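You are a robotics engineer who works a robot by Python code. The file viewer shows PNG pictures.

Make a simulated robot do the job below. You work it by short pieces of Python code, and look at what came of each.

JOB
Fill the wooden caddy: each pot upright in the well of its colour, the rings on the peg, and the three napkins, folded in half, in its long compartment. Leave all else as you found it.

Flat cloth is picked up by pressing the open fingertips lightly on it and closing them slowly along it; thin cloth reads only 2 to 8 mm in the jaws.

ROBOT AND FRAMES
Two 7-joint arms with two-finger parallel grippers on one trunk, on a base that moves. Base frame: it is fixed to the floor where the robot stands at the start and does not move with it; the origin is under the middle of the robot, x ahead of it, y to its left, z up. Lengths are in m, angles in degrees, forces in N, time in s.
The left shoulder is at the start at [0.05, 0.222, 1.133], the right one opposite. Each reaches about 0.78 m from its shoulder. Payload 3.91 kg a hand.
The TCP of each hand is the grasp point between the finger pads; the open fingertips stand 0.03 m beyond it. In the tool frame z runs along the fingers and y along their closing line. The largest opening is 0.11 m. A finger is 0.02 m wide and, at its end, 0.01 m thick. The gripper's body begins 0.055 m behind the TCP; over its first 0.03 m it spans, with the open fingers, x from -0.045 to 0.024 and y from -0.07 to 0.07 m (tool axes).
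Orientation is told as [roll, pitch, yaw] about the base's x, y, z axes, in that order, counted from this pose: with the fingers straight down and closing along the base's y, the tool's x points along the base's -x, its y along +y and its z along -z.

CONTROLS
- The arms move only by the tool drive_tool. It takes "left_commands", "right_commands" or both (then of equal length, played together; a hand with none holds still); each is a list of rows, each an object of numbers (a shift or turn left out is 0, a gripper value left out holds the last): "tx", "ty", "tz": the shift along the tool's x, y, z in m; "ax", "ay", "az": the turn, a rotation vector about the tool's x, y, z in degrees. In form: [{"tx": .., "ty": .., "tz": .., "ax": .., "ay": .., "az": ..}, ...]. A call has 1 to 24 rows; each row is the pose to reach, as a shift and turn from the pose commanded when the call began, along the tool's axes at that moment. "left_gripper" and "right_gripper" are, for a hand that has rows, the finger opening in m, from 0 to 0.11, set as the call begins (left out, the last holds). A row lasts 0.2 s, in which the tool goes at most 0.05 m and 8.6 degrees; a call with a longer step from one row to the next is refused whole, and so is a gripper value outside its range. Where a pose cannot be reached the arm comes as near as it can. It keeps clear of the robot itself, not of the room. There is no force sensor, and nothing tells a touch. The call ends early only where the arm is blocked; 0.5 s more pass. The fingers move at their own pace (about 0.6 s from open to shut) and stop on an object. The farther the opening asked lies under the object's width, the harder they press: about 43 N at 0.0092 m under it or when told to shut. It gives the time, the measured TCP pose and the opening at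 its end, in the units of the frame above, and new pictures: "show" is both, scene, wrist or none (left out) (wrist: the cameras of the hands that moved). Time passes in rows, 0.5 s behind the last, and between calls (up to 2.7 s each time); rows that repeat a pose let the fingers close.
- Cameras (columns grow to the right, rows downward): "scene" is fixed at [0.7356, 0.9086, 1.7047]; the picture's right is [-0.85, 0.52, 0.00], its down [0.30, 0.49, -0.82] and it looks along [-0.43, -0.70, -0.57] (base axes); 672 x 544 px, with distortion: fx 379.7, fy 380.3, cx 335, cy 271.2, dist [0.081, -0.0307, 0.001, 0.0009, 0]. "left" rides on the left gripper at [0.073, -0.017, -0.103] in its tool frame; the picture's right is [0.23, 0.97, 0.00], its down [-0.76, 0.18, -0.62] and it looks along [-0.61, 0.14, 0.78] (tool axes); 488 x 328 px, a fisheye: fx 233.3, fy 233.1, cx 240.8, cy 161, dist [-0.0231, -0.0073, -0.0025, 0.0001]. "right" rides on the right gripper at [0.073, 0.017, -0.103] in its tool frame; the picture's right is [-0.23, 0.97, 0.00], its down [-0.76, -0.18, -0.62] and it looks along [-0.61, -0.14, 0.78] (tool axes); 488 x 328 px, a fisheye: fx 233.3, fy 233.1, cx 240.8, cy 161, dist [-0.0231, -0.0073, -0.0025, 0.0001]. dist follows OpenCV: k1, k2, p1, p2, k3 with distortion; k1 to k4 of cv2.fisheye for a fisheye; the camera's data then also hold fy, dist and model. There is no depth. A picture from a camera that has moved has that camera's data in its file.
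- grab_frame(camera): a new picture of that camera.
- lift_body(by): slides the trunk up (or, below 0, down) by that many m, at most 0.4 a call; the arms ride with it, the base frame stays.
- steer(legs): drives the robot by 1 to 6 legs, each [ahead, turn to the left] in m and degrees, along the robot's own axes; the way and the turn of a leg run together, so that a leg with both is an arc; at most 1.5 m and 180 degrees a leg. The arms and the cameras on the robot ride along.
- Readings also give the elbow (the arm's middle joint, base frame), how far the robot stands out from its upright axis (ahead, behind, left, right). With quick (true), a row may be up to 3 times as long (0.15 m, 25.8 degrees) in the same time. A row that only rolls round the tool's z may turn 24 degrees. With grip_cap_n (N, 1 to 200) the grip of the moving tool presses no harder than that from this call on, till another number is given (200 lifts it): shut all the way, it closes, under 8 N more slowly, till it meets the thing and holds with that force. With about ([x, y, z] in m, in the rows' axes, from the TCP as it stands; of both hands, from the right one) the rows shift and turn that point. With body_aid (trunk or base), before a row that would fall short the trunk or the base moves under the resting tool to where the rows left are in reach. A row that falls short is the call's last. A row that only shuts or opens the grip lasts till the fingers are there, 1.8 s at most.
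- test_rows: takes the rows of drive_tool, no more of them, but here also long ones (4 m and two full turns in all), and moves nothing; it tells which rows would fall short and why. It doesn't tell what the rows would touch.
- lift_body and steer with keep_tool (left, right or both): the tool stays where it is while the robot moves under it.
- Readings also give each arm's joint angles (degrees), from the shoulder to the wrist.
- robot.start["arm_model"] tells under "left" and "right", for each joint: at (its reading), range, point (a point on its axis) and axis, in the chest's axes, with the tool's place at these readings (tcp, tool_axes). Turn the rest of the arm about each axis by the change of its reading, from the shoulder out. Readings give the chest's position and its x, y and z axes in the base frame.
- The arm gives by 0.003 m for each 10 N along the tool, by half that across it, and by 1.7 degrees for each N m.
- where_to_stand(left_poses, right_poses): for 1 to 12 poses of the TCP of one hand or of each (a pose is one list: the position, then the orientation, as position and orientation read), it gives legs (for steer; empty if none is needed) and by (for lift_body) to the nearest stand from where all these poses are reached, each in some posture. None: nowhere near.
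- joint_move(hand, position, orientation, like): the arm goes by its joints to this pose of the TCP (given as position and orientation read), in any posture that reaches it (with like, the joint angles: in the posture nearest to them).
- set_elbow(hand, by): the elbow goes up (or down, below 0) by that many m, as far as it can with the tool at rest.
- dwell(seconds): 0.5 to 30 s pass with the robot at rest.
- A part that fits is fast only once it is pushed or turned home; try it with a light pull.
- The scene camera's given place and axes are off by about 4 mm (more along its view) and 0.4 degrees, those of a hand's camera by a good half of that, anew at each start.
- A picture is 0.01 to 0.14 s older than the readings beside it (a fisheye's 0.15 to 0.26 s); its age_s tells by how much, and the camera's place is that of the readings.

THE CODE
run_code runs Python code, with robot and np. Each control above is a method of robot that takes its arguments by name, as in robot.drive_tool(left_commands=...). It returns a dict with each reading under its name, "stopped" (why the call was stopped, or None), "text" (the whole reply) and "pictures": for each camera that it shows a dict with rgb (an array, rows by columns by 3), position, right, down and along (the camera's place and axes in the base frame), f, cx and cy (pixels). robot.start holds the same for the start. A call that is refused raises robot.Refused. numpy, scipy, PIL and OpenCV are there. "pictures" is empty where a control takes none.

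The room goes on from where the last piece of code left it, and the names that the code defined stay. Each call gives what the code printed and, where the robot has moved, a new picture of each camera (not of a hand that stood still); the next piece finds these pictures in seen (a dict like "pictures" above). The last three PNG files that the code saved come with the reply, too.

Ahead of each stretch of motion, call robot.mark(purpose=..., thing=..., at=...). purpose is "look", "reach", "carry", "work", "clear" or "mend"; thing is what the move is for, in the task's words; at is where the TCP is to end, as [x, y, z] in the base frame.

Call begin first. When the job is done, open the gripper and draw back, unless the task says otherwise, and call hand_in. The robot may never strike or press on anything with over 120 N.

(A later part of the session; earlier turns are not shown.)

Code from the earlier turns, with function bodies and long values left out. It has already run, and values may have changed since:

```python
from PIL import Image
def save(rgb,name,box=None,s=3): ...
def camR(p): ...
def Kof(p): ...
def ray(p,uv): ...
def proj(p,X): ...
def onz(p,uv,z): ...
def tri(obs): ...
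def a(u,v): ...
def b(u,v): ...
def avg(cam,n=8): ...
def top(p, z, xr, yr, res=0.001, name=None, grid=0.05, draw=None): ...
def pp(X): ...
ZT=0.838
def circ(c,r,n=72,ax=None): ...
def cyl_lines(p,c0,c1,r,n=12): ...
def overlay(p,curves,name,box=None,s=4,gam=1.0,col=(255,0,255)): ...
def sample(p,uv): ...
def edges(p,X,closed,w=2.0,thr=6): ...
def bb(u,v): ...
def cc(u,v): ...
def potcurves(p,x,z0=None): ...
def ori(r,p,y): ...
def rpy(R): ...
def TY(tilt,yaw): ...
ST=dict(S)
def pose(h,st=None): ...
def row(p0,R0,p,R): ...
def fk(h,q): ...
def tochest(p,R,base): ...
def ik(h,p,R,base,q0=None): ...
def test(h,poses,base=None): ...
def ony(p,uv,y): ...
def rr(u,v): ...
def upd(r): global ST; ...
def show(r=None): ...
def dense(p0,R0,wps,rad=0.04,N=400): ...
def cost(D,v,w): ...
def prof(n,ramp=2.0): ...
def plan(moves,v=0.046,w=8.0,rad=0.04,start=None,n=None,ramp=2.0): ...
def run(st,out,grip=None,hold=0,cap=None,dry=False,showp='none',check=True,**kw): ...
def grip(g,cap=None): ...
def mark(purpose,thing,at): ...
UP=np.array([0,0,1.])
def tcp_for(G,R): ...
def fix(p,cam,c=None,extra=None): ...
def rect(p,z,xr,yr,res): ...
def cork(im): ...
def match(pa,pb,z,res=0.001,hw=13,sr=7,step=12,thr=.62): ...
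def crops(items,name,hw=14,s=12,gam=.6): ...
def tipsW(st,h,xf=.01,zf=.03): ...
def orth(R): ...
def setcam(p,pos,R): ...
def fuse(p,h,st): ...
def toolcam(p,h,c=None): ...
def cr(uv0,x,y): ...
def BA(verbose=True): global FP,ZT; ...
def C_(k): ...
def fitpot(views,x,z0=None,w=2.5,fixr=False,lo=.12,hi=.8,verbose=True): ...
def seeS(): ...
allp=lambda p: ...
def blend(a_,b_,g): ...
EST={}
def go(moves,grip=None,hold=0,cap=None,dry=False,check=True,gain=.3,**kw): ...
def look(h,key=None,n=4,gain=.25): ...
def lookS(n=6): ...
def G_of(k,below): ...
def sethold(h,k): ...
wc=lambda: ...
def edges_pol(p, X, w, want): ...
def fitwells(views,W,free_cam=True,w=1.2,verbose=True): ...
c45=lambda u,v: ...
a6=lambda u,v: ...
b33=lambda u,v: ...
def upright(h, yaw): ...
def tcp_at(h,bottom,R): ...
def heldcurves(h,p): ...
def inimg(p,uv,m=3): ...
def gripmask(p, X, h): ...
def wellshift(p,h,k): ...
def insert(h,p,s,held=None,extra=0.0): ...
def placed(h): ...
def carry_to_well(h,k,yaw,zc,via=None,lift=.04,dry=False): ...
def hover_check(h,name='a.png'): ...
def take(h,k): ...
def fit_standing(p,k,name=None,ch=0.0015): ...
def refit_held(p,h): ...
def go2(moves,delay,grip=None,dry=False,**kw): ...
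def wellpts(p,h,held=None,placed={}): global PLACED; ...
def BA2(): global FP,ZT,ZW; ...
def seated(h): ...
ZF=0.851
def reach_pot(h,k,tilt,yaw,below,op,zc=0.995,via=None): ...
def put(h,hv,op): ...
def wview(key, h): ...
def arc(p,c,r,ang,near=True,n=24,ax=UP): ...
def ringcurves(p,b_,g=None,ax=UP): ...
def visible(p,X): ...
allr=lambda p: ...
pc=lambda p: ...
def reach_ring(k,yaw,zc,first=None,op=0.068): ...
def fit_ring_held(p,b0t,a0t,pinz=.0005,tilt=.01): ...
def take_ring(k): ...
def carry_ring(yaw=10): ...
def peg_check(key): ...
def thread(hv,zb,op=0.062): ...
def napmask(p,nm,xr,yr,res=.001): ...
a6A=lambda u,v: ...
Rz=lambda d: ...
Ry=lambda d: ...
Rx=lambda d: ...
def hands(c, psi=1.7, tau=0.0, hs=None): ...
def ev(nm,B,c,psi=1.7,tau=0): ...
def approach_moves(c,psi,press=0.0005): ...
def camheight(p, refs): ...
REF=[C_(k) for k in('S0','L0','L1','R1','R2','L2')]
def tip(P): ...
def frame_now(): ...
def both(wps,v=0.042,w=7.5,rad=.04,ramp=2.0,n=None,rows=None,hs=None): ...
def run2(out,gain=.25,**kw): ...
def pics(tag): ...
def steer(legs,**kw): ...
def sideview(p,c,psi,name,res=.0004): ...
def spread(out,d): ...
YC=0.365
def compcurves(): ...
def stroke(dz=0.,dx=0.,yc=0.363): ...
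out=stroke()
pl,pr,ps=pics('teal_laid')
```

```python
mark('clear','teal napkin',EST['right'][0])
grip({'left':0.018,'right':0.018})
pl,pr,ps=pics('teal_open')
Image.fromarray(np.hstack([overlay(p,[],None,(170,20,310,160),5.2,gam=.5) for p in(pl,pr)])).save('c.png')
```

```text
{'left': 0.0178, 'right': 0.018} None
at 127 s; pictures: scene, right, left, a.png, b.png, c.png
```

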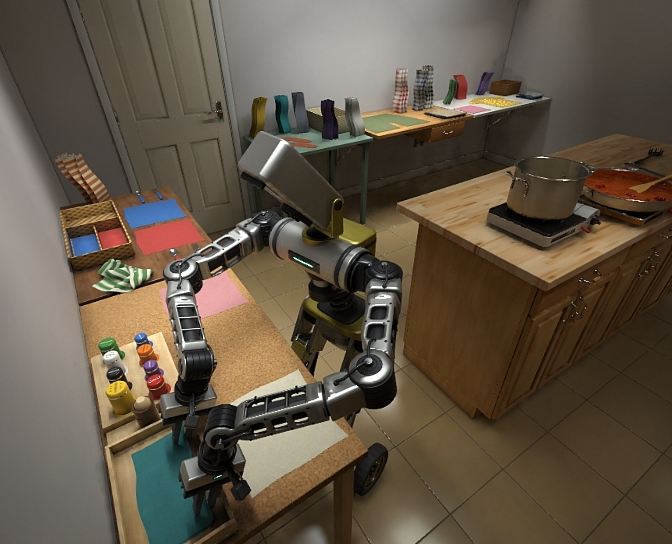

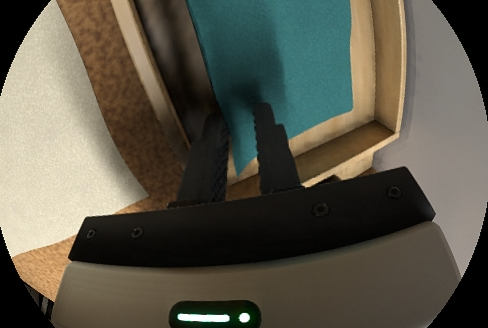

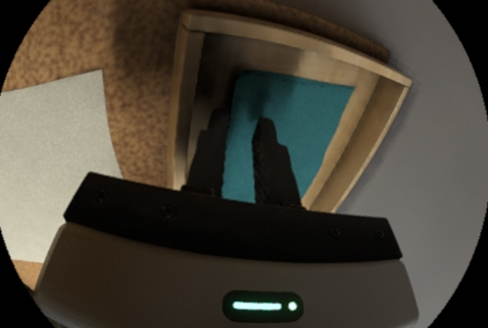

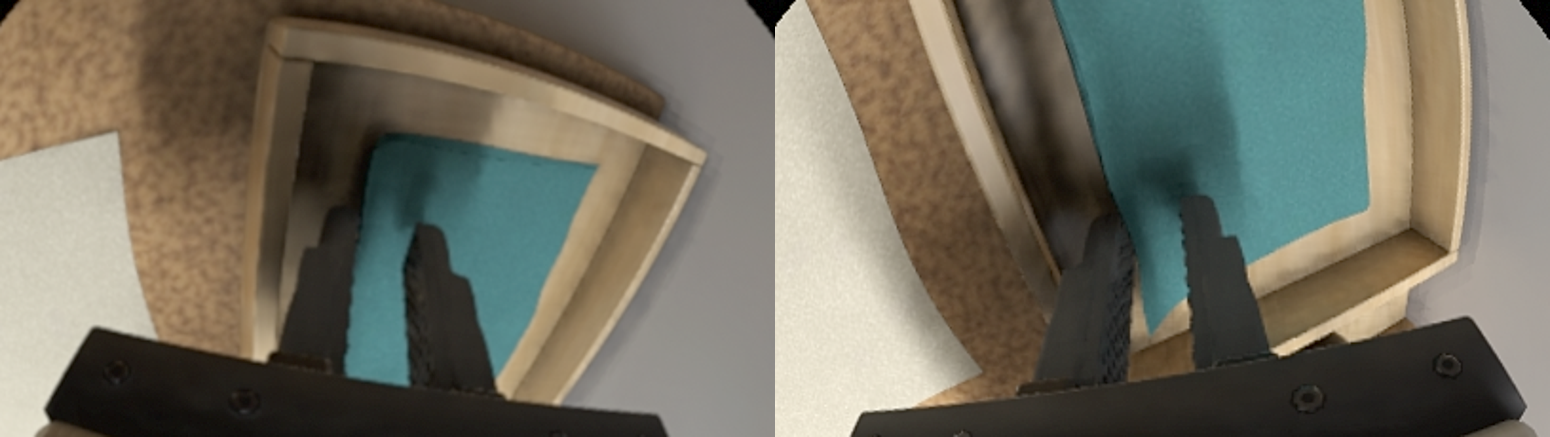

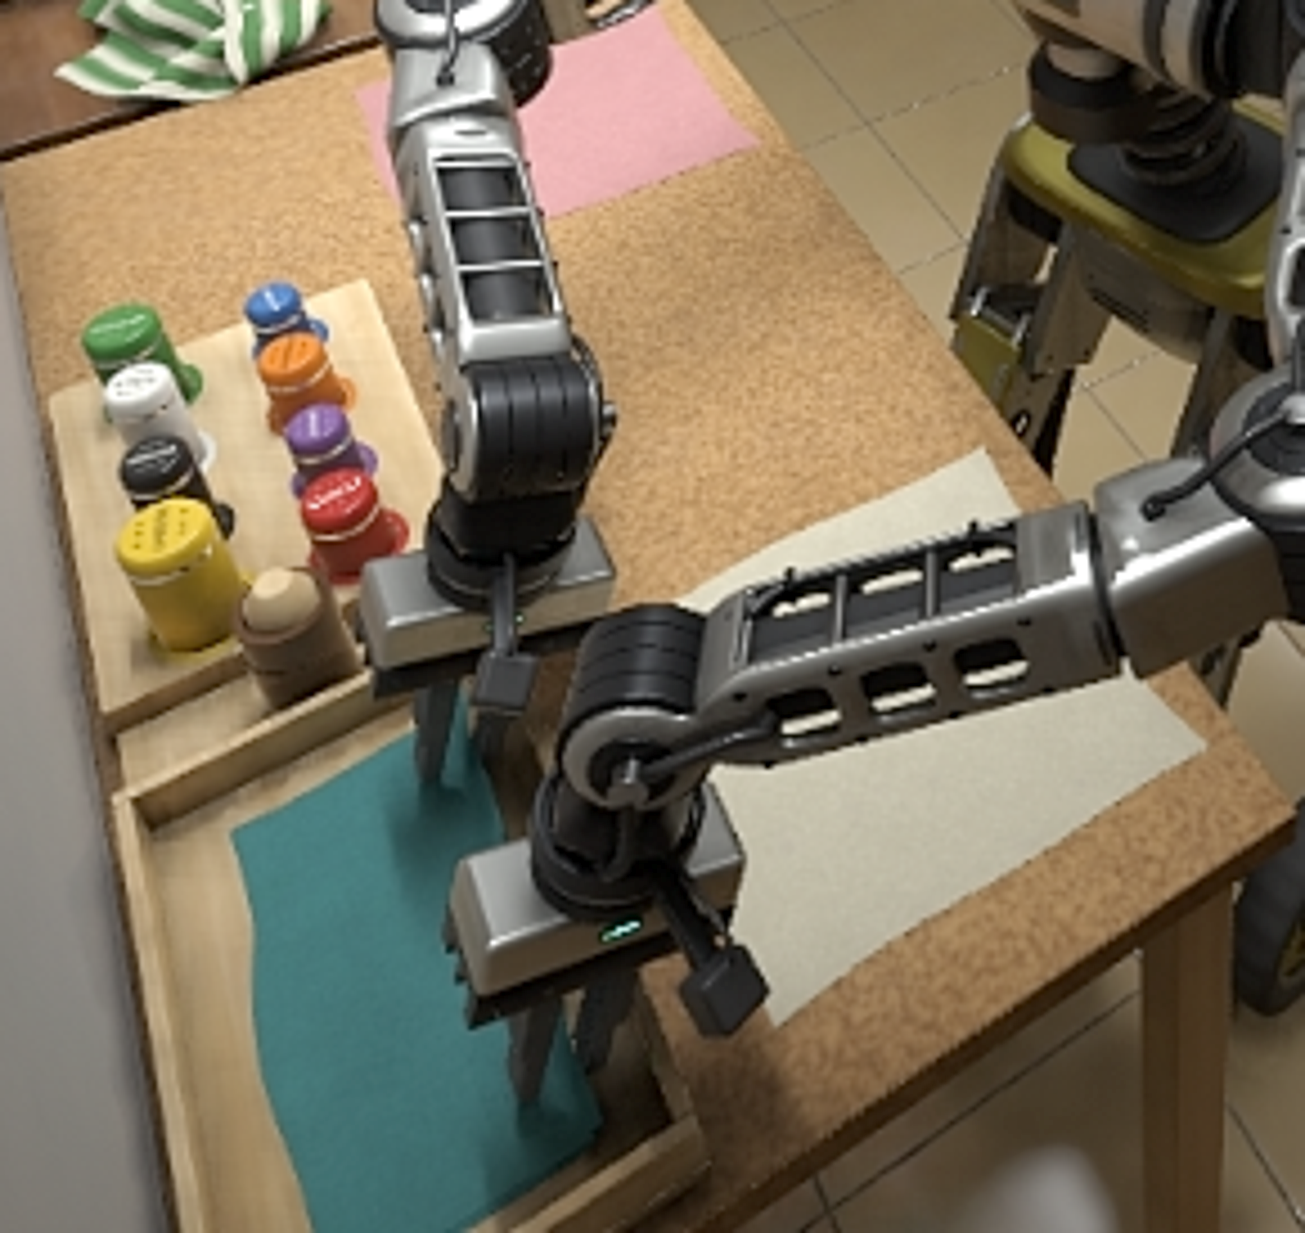

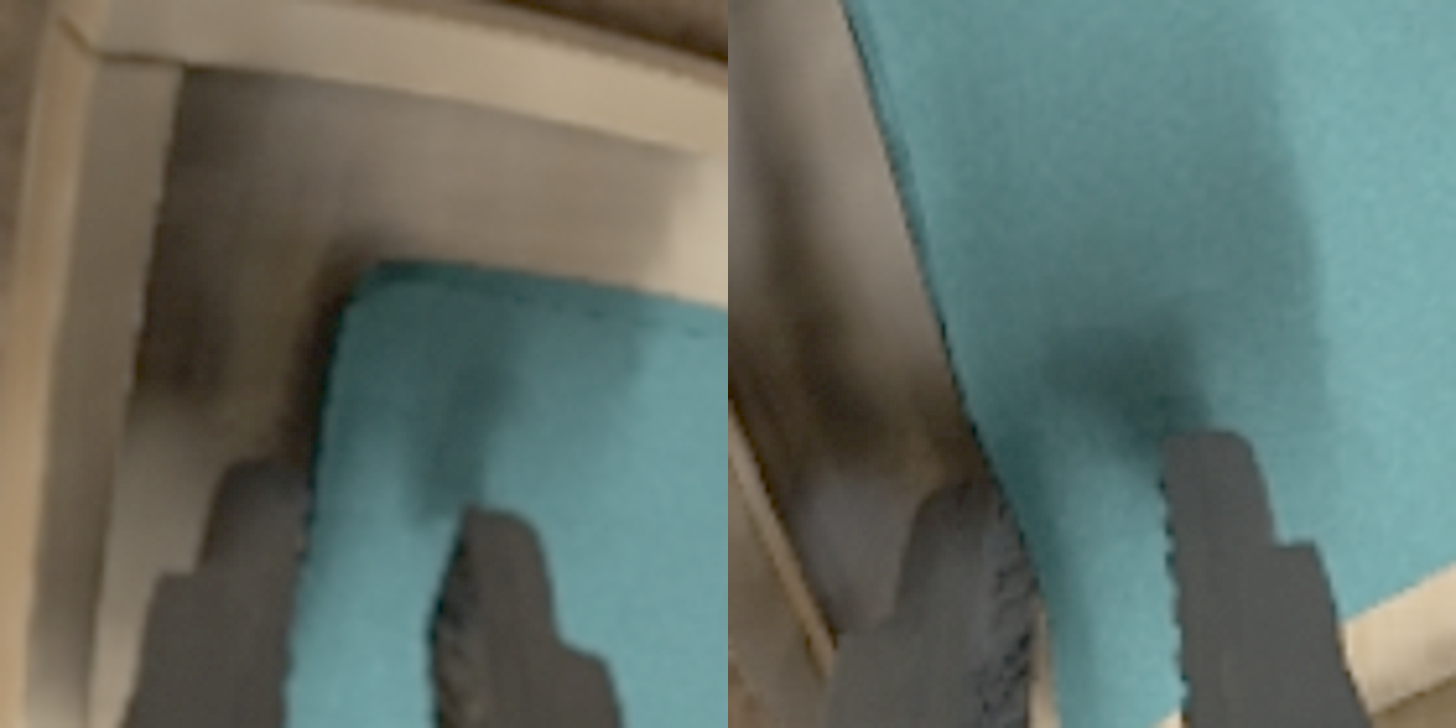

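```python
def pinch_poses(c,psi,hs=0.086,z=None):
    return hands([c[0],c[1],(0.8409-0.0010) if z is None else z],psi,0,hs)
Hw=pinch_poses((0.561,0.345),2.0)
mv={}
for h in Hw:
    t,R=EST[h]; mv[h]=[(t+[-.012,0,.052],R),(Hw[h][0]+[.012,0,.065],Hw[h][1]),(Hw[h][0]+.02*UP,Hw[h][1])]
mark('reach','white napkin',Hw['right'][0]+.02*UP)
st,out=plan(mv,start=EST,rad=.025,ramp=3)
for a_ in out['right']: print(tip(a_),rpy(a_[1]).round())
run2(out,gain=.35); show()
pl=look('left','white_hovL',gain=.25); pr=look('right','white_hovR',gain=.25); ps=lookS(8)
Image.fromarray(np.hstack([top(p,ZT+.001,(0.40,0.94),(0.17,0.55),0.00055) for p in(pl,pr)])).save('a.png')
overlay(ps,[],'b.png',(80,370,300,544),6,gam=.8)
for p in(pl,pr): print(p['tcp']); camheight(p,REF)
```

```text
[0.7699 0.2749 0.8755] [ 20.  -0. -89.]
[0.7636 0.2749 0.8995] [ 20.  -0. -89.]
[0.73   0.2723 0.9141] [ 17.  -0. -89.]
[0.6877 0.2687 0.9113] [ 12.  -0. -89.]
[0.6453 0.265  0.9087] [  7.  -0. -88.]
[0.603  0.2614 0.9063] [  3.  -0. -88.]
[0.5726 0.2591 0.8895] [  0.  -0. -88.]
[0.5662 0.2591 0.8683] [  0.   0. -88.]
[0.564  0.2591 0.8599] [  0.   0. -88.]
left 9 rows; err mm [-0.1 -1.6  1.4] deg [ 0.1 -0.2 -0. ] open 0.0178
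right 9 rows; err mm [ 1.  -0.3  0. ] deg [ 0.  -0.1 -0. ] open 0.018
left [0.5579, 0.4293, 0.8913] [0.2, 0.1, -88.0] open 0.0178 q [93.5, 55.2, -105.4, 114.2, 86.5, -77.6, -46.9] elb [0.331, 0.5989, 1.1439]
right [0.565, 0.2588, 0.8899] [0.1, 0.0, -88.0] open 0.018 q [80.5, 5.1, -91.4, 97.5, -99.8, 89.1, 18.5] elb [0.6472, -0.0169, 1.086]
t 129.2 base [0.247, 0.0935, 18.2] chest [0.2488, 0.0938, 1.1377] stopped None
[0.5581 0.4301 0.8907]
 n 291 shift mm [ 1.3 -1.5  0.2]
[0.5648 0.2588 0.8899]
 n 247 shift mm [ 0.8 -1.3 -0.5]
at 129 s; pictures: scene, right, left, a.png, b.png
```

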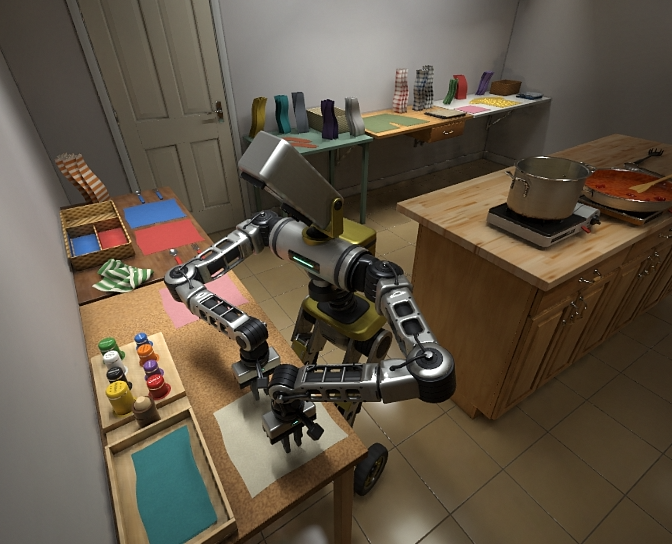

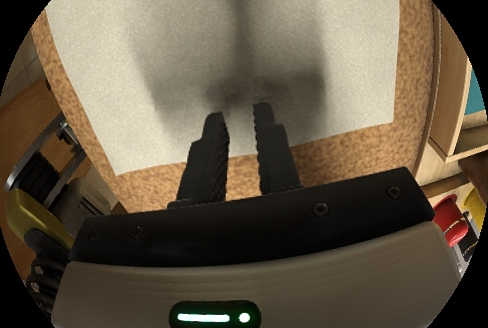

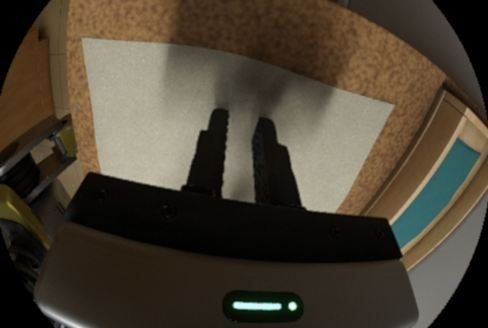

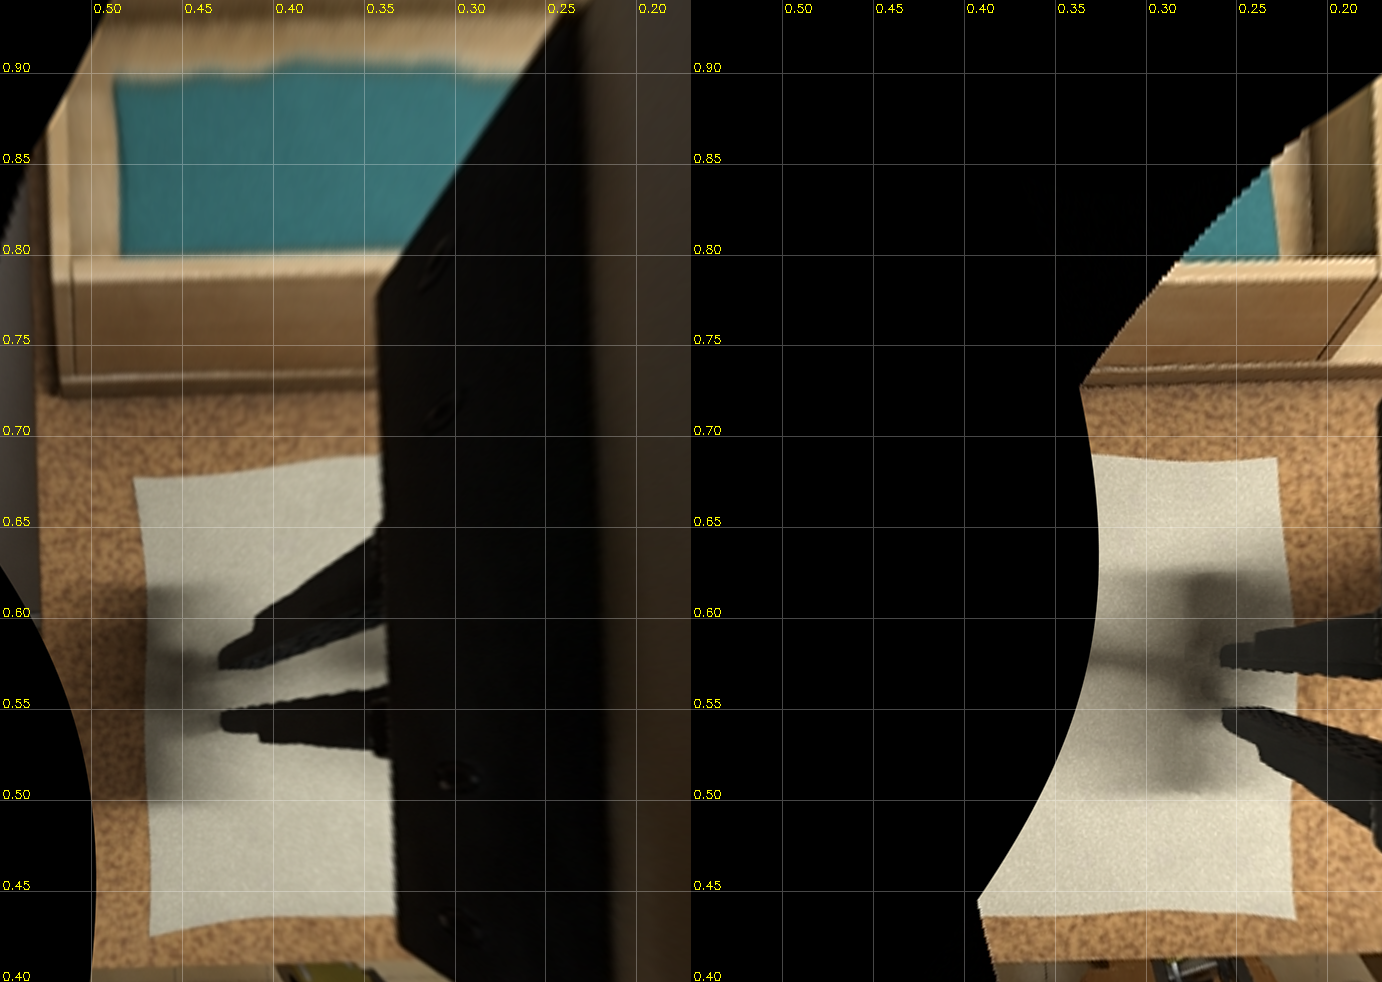

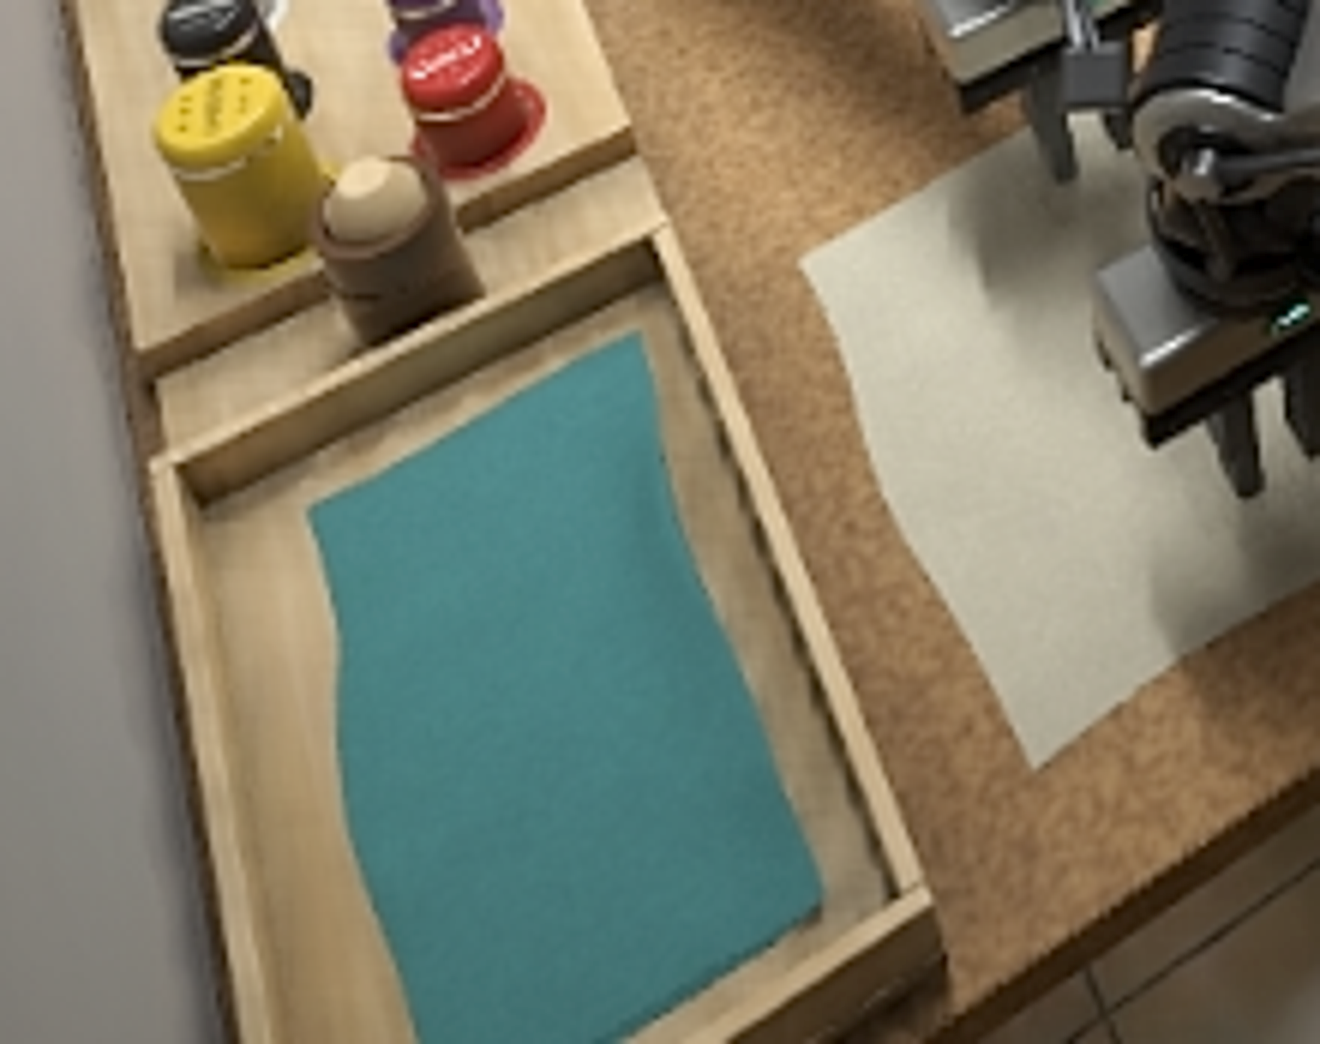

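```python
def touch(H,name,w=0.052):
    fk0={h:fk(h,ST[h+'_joint angles'])[0][2]+ST['chest position'][2] for h in H}; z0={h:EST[h][0][2] for h in H}
    out={}
    for h,(p,R) in H.items():
        d=EST[h][0]-p; out[h]=[(p+d*[k*k,k*k,k],R) for k in(.7,.4,.15,0)]
    mark('reach',name,H['right'][0]); run2(out,gain=0,grip={h:w for h in H},cap=15)
    for h in H: print(h,'fk drop',round((fk(h,ST[h+'_joint angles'])[0][2]+ST['chest position'][2]-fk0[h])*1000,1),'cmd',round((H[h][0][2]-z0[h])*1000,1),'z',ST[h+'_position'][2])
Hw={'left':(np.array([0.5562,0.4310,0.8699]),Hw['left'][1]),'right':(np.array([0.5625,0.2585,0.8702]),Hw['right'][1])}
touch(Hw,'white napkin')
for h in Hw:
    p=look(h,'white_touch'+h,gain=0); print(p['tcp']); camheight(p,REF)
```

```text
left 4 rows; err mm [1.6 0.2 0.4] deg [-0.2  0.1 -0.1] open 0.0519
right 4 rows; err mm [0.3 0.1 2. ] deg [ 0.1 -0.1  0.1] open 0.0519
left fk drop -20.4 cmd -20.8 z 0.8703
right fk drop -18.5 cmd -19.7 z 0.8722
[0.5578 0.4316 0.8698]
 n 299 shift mm [-0.3 -1.3  1.1]
[0.5625 0.2588 0.8719]
 n 174 shift mm [ 0.4 -0.5 -0.6]
at 130 s; pictures: scene, right, left
```

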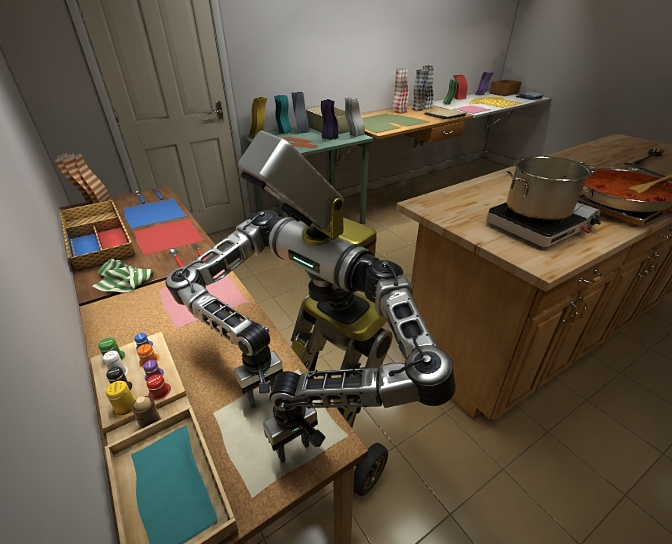

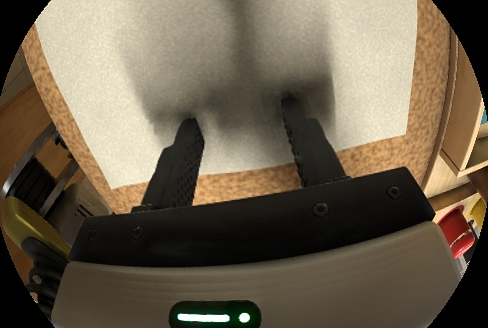

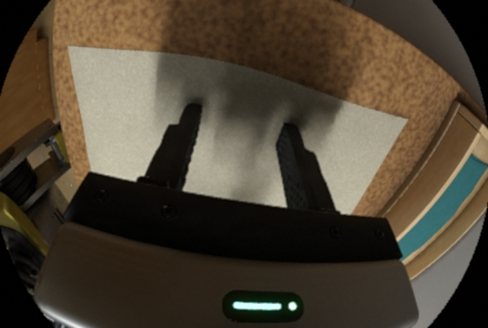

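```python
mark('work','white napkin',Hw['right'][0])
grip({'left':0,'right':0},cap=15); print(ST['t'],ST['left_position'],ST['right_position'])
pl=look('left','white_pinL',gain=0); pr=look('right','white_pinR',gain=0)
Image.fromarray(np.hstack([top(p,ZT+.001,(0.40,0.74),(0.17,0.53),0.0005) for p in(pl,pr)])).save('a.png')
Image.fromarray(np.hstack([overlay(p,[],None,(190,60,300,170),6.5,gam=.7) for p in(pl,pr)])).save('b.png')
```

```text
{'left': 0.0019, 'right': 0.0018} None
134.7 [0.5582, 0.4307, 0.8703] [0.5633, 0.2593, 0.8724]
at 135 s; pictures: scene, right, left, a.png, b.png
```

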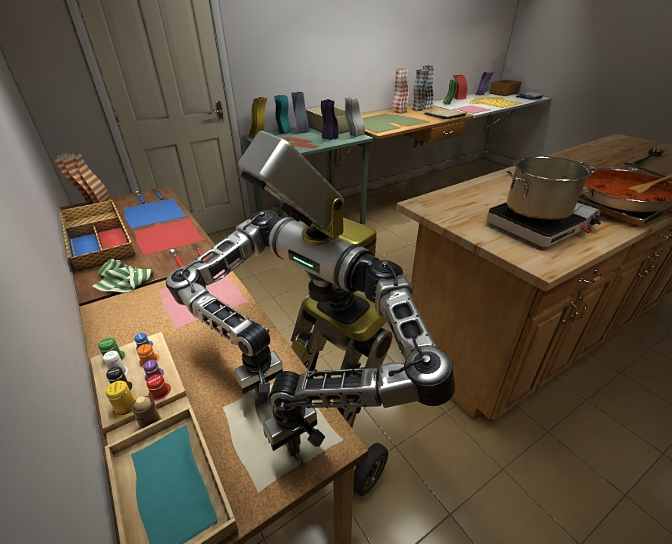

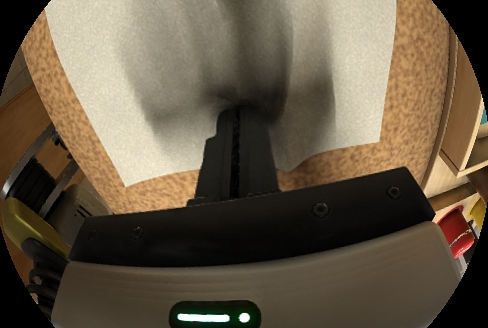

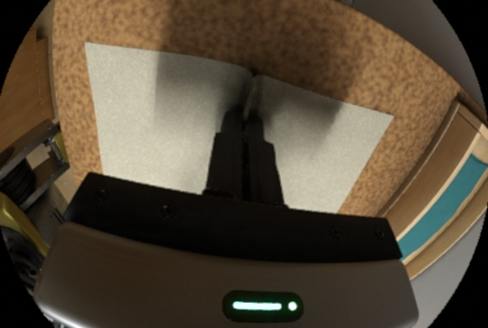

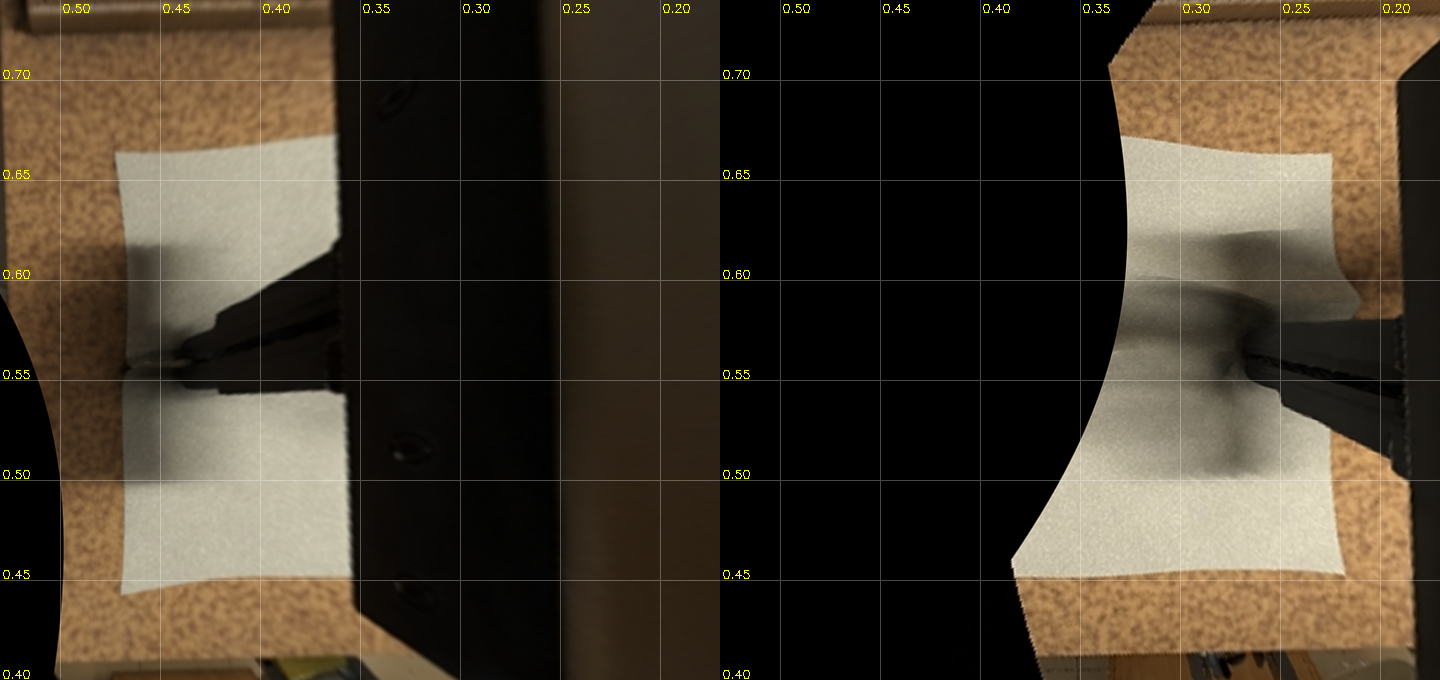

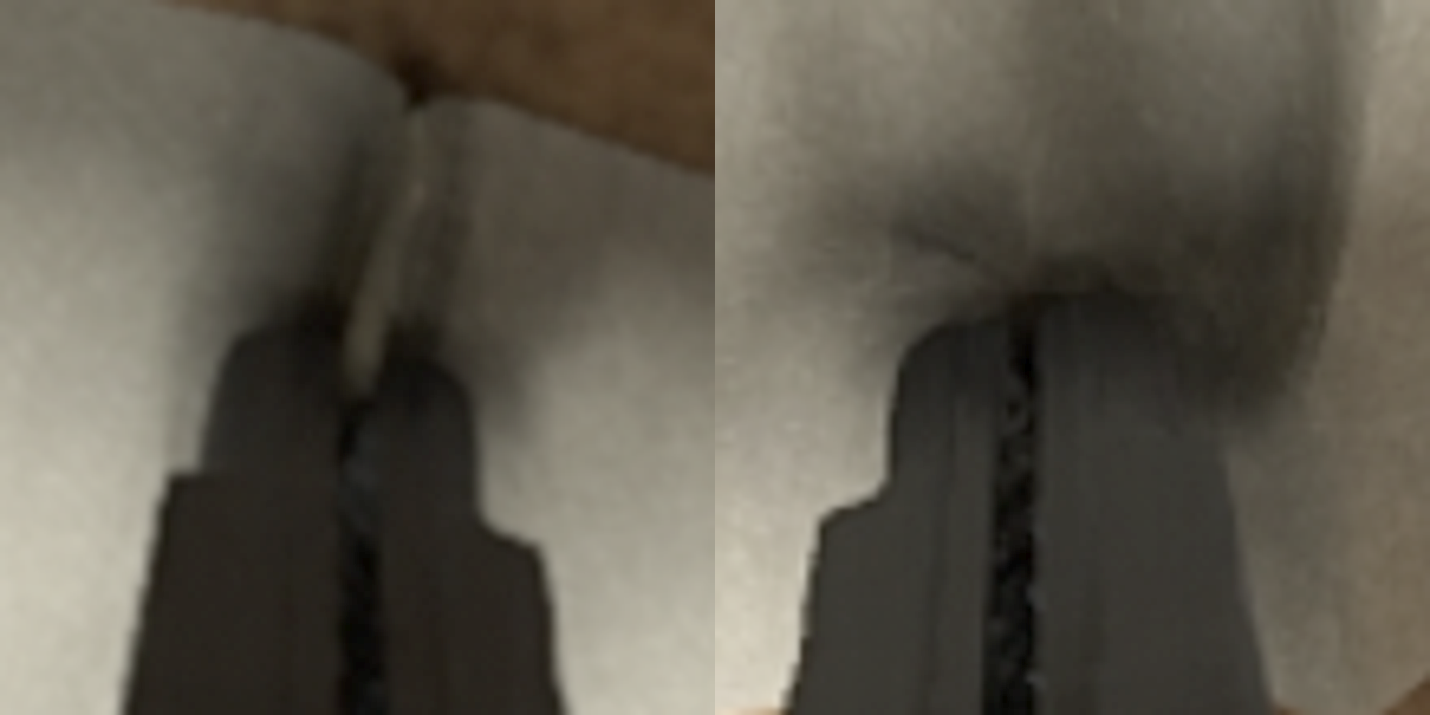

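```python
pr=look('right','white_pinR',n=16,gain=0); ps=lookS(16)
I=np.array(Image.fromarray(pr['rgb']).crop((160,30,330,200)).resize((1190,1190),Image.BICUBIC)).astype(float)
I=np.clip(255*(np.clip(I/I.max(),0,1))**.5,0,255).astype(np.uint8); Image.fromarray(I).save('a.png')
overlay(ps,[],'b.png',(205,365,350,500),9,gam=.8)
```

```text
at 135 s; pictures: a.png, b.png
```

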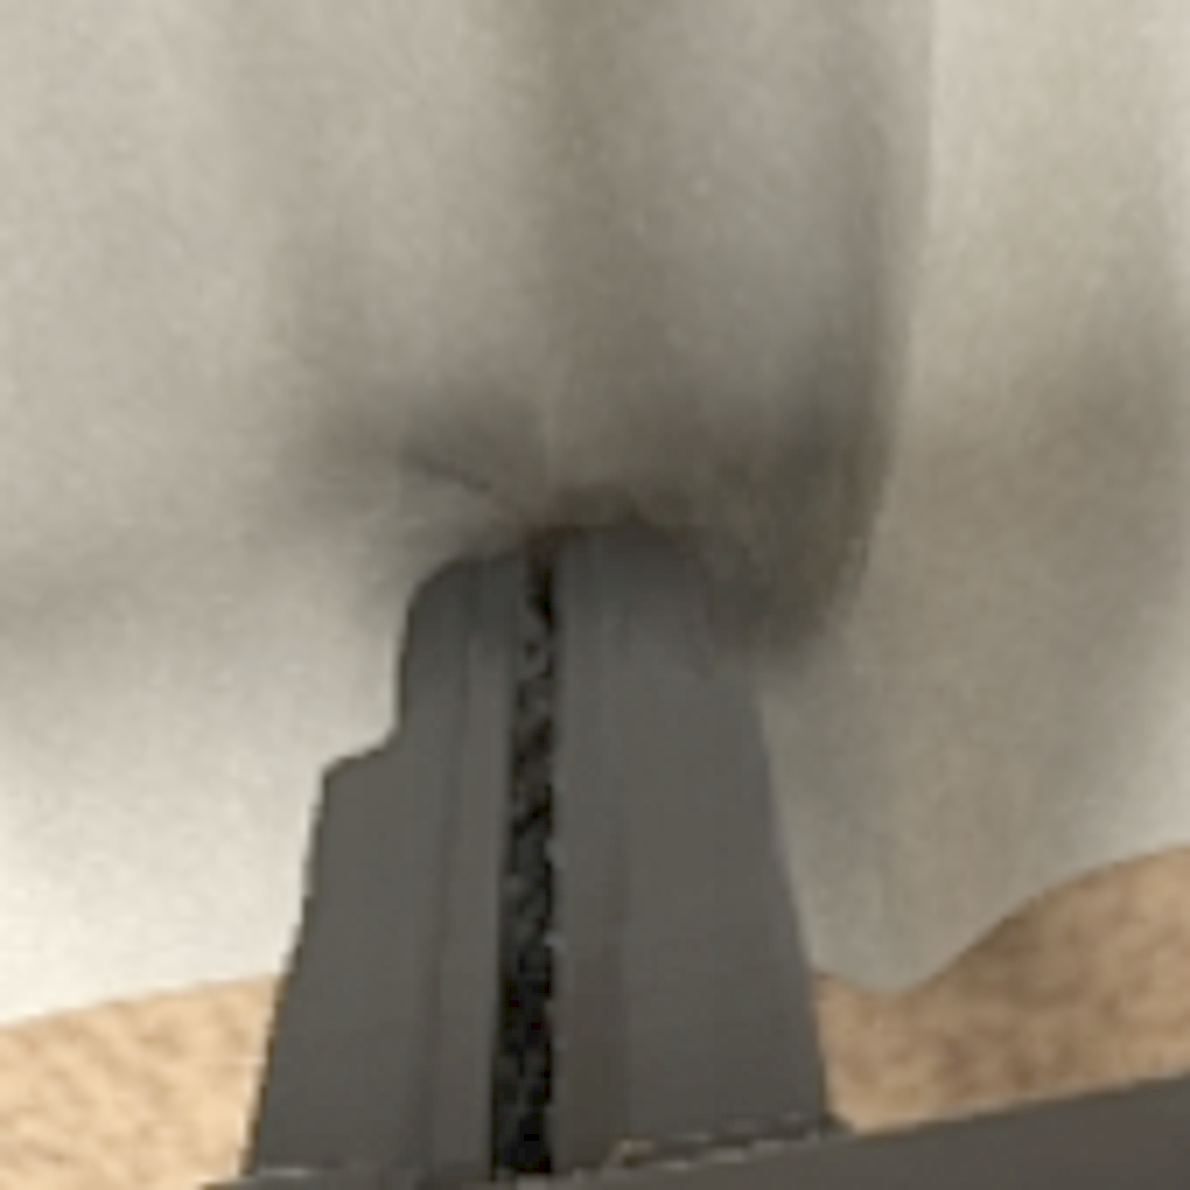

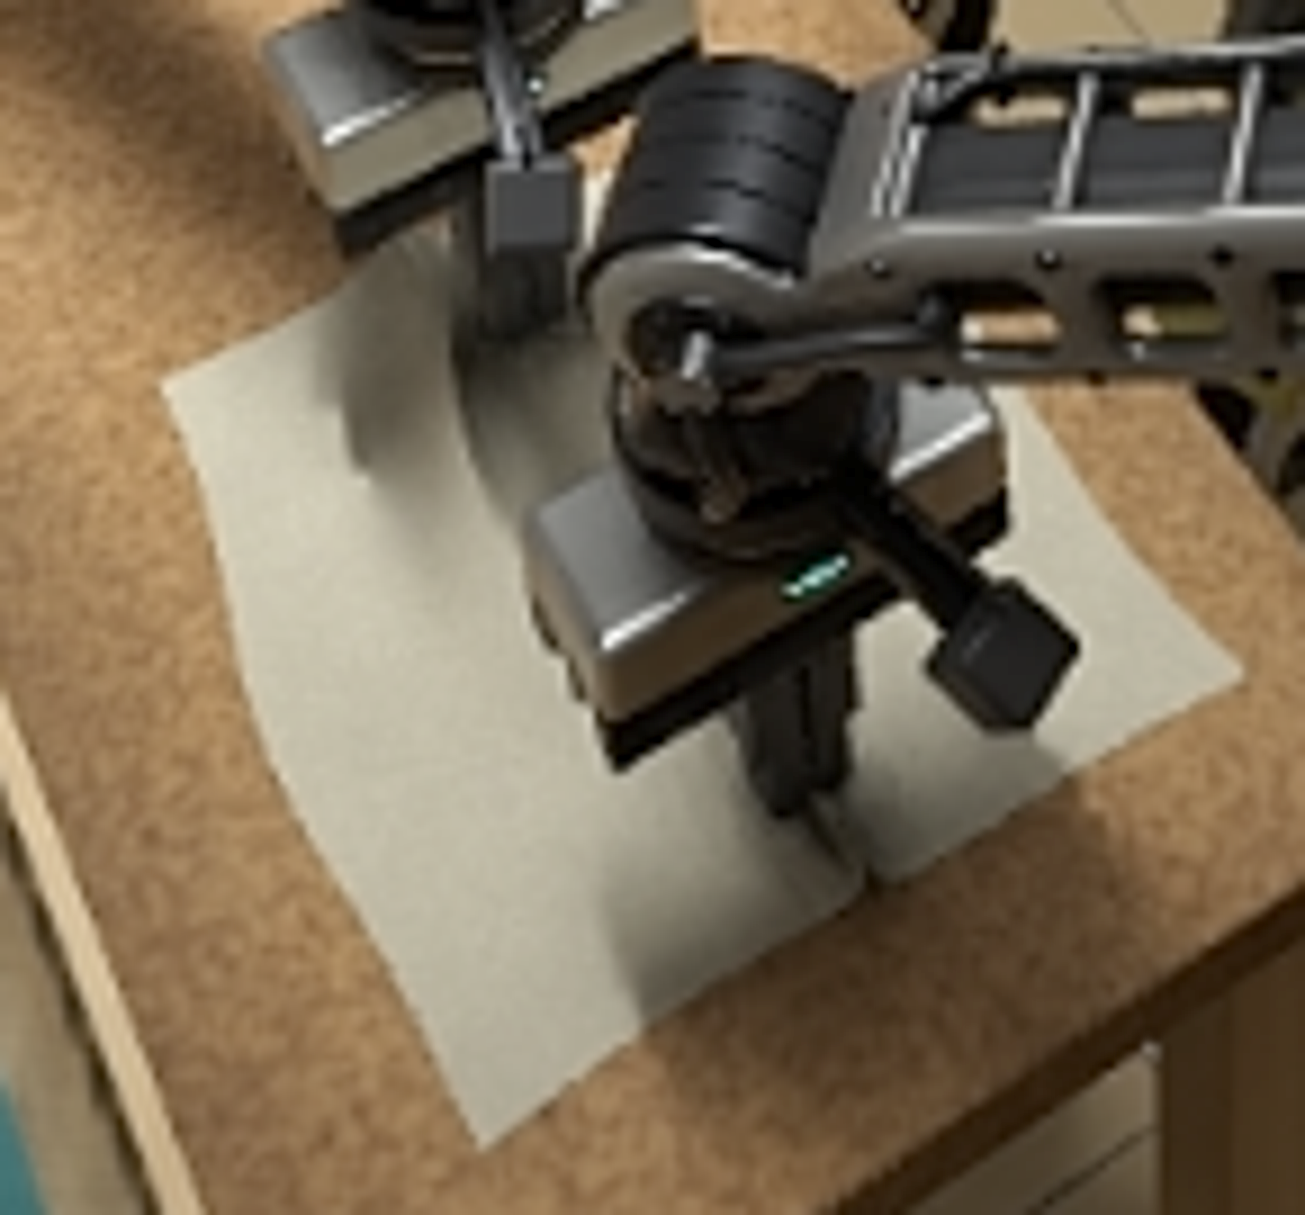

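```python
c,psi,tau,hs=frame_now(); print(c,psi,hs)
out=both([(c+[0,0,0.04],psi,0)],n=3)
mark('work','white napkin',out['right'][-1][0])
run2(out,cap=25,grip={'left':0,'right':0}); print(ST['t'])
pl=look('left','white_4L',gain=0); pr=look('right','white_4R',gain=0); ps=lookS(8)
Image.fromarray(np.hstack([top(p,ZT+.001,(0.40,0.74),(0.17,0.53),0.0005) for p in(pl,pr)])).save('a.png')
Image.fromarray(np.hstack([overlay(p,[],None,(160,20,330,190),4.3,gam=.7) for p in(pl,pr)])).save('b.png')
overlay(ps,[],'c.png',(205,345,350,500),7,gam=.8)
```

```text
[0.5594 0.3448 0.84  ] 2.091611886456639 0.0863076329185316
left 3 rows; err mm [ 2.1  1.4 -1.6] deg [-0.3 -0.1  0.1] open 0.002
right 3 rows; err mm [ 1.6  1.  -1.3] deg [ 0.  -0.2  0.1] open 0.0019
135.7
at 136 s; pictures: scene, right, left, a.png, b.png, c.png
```

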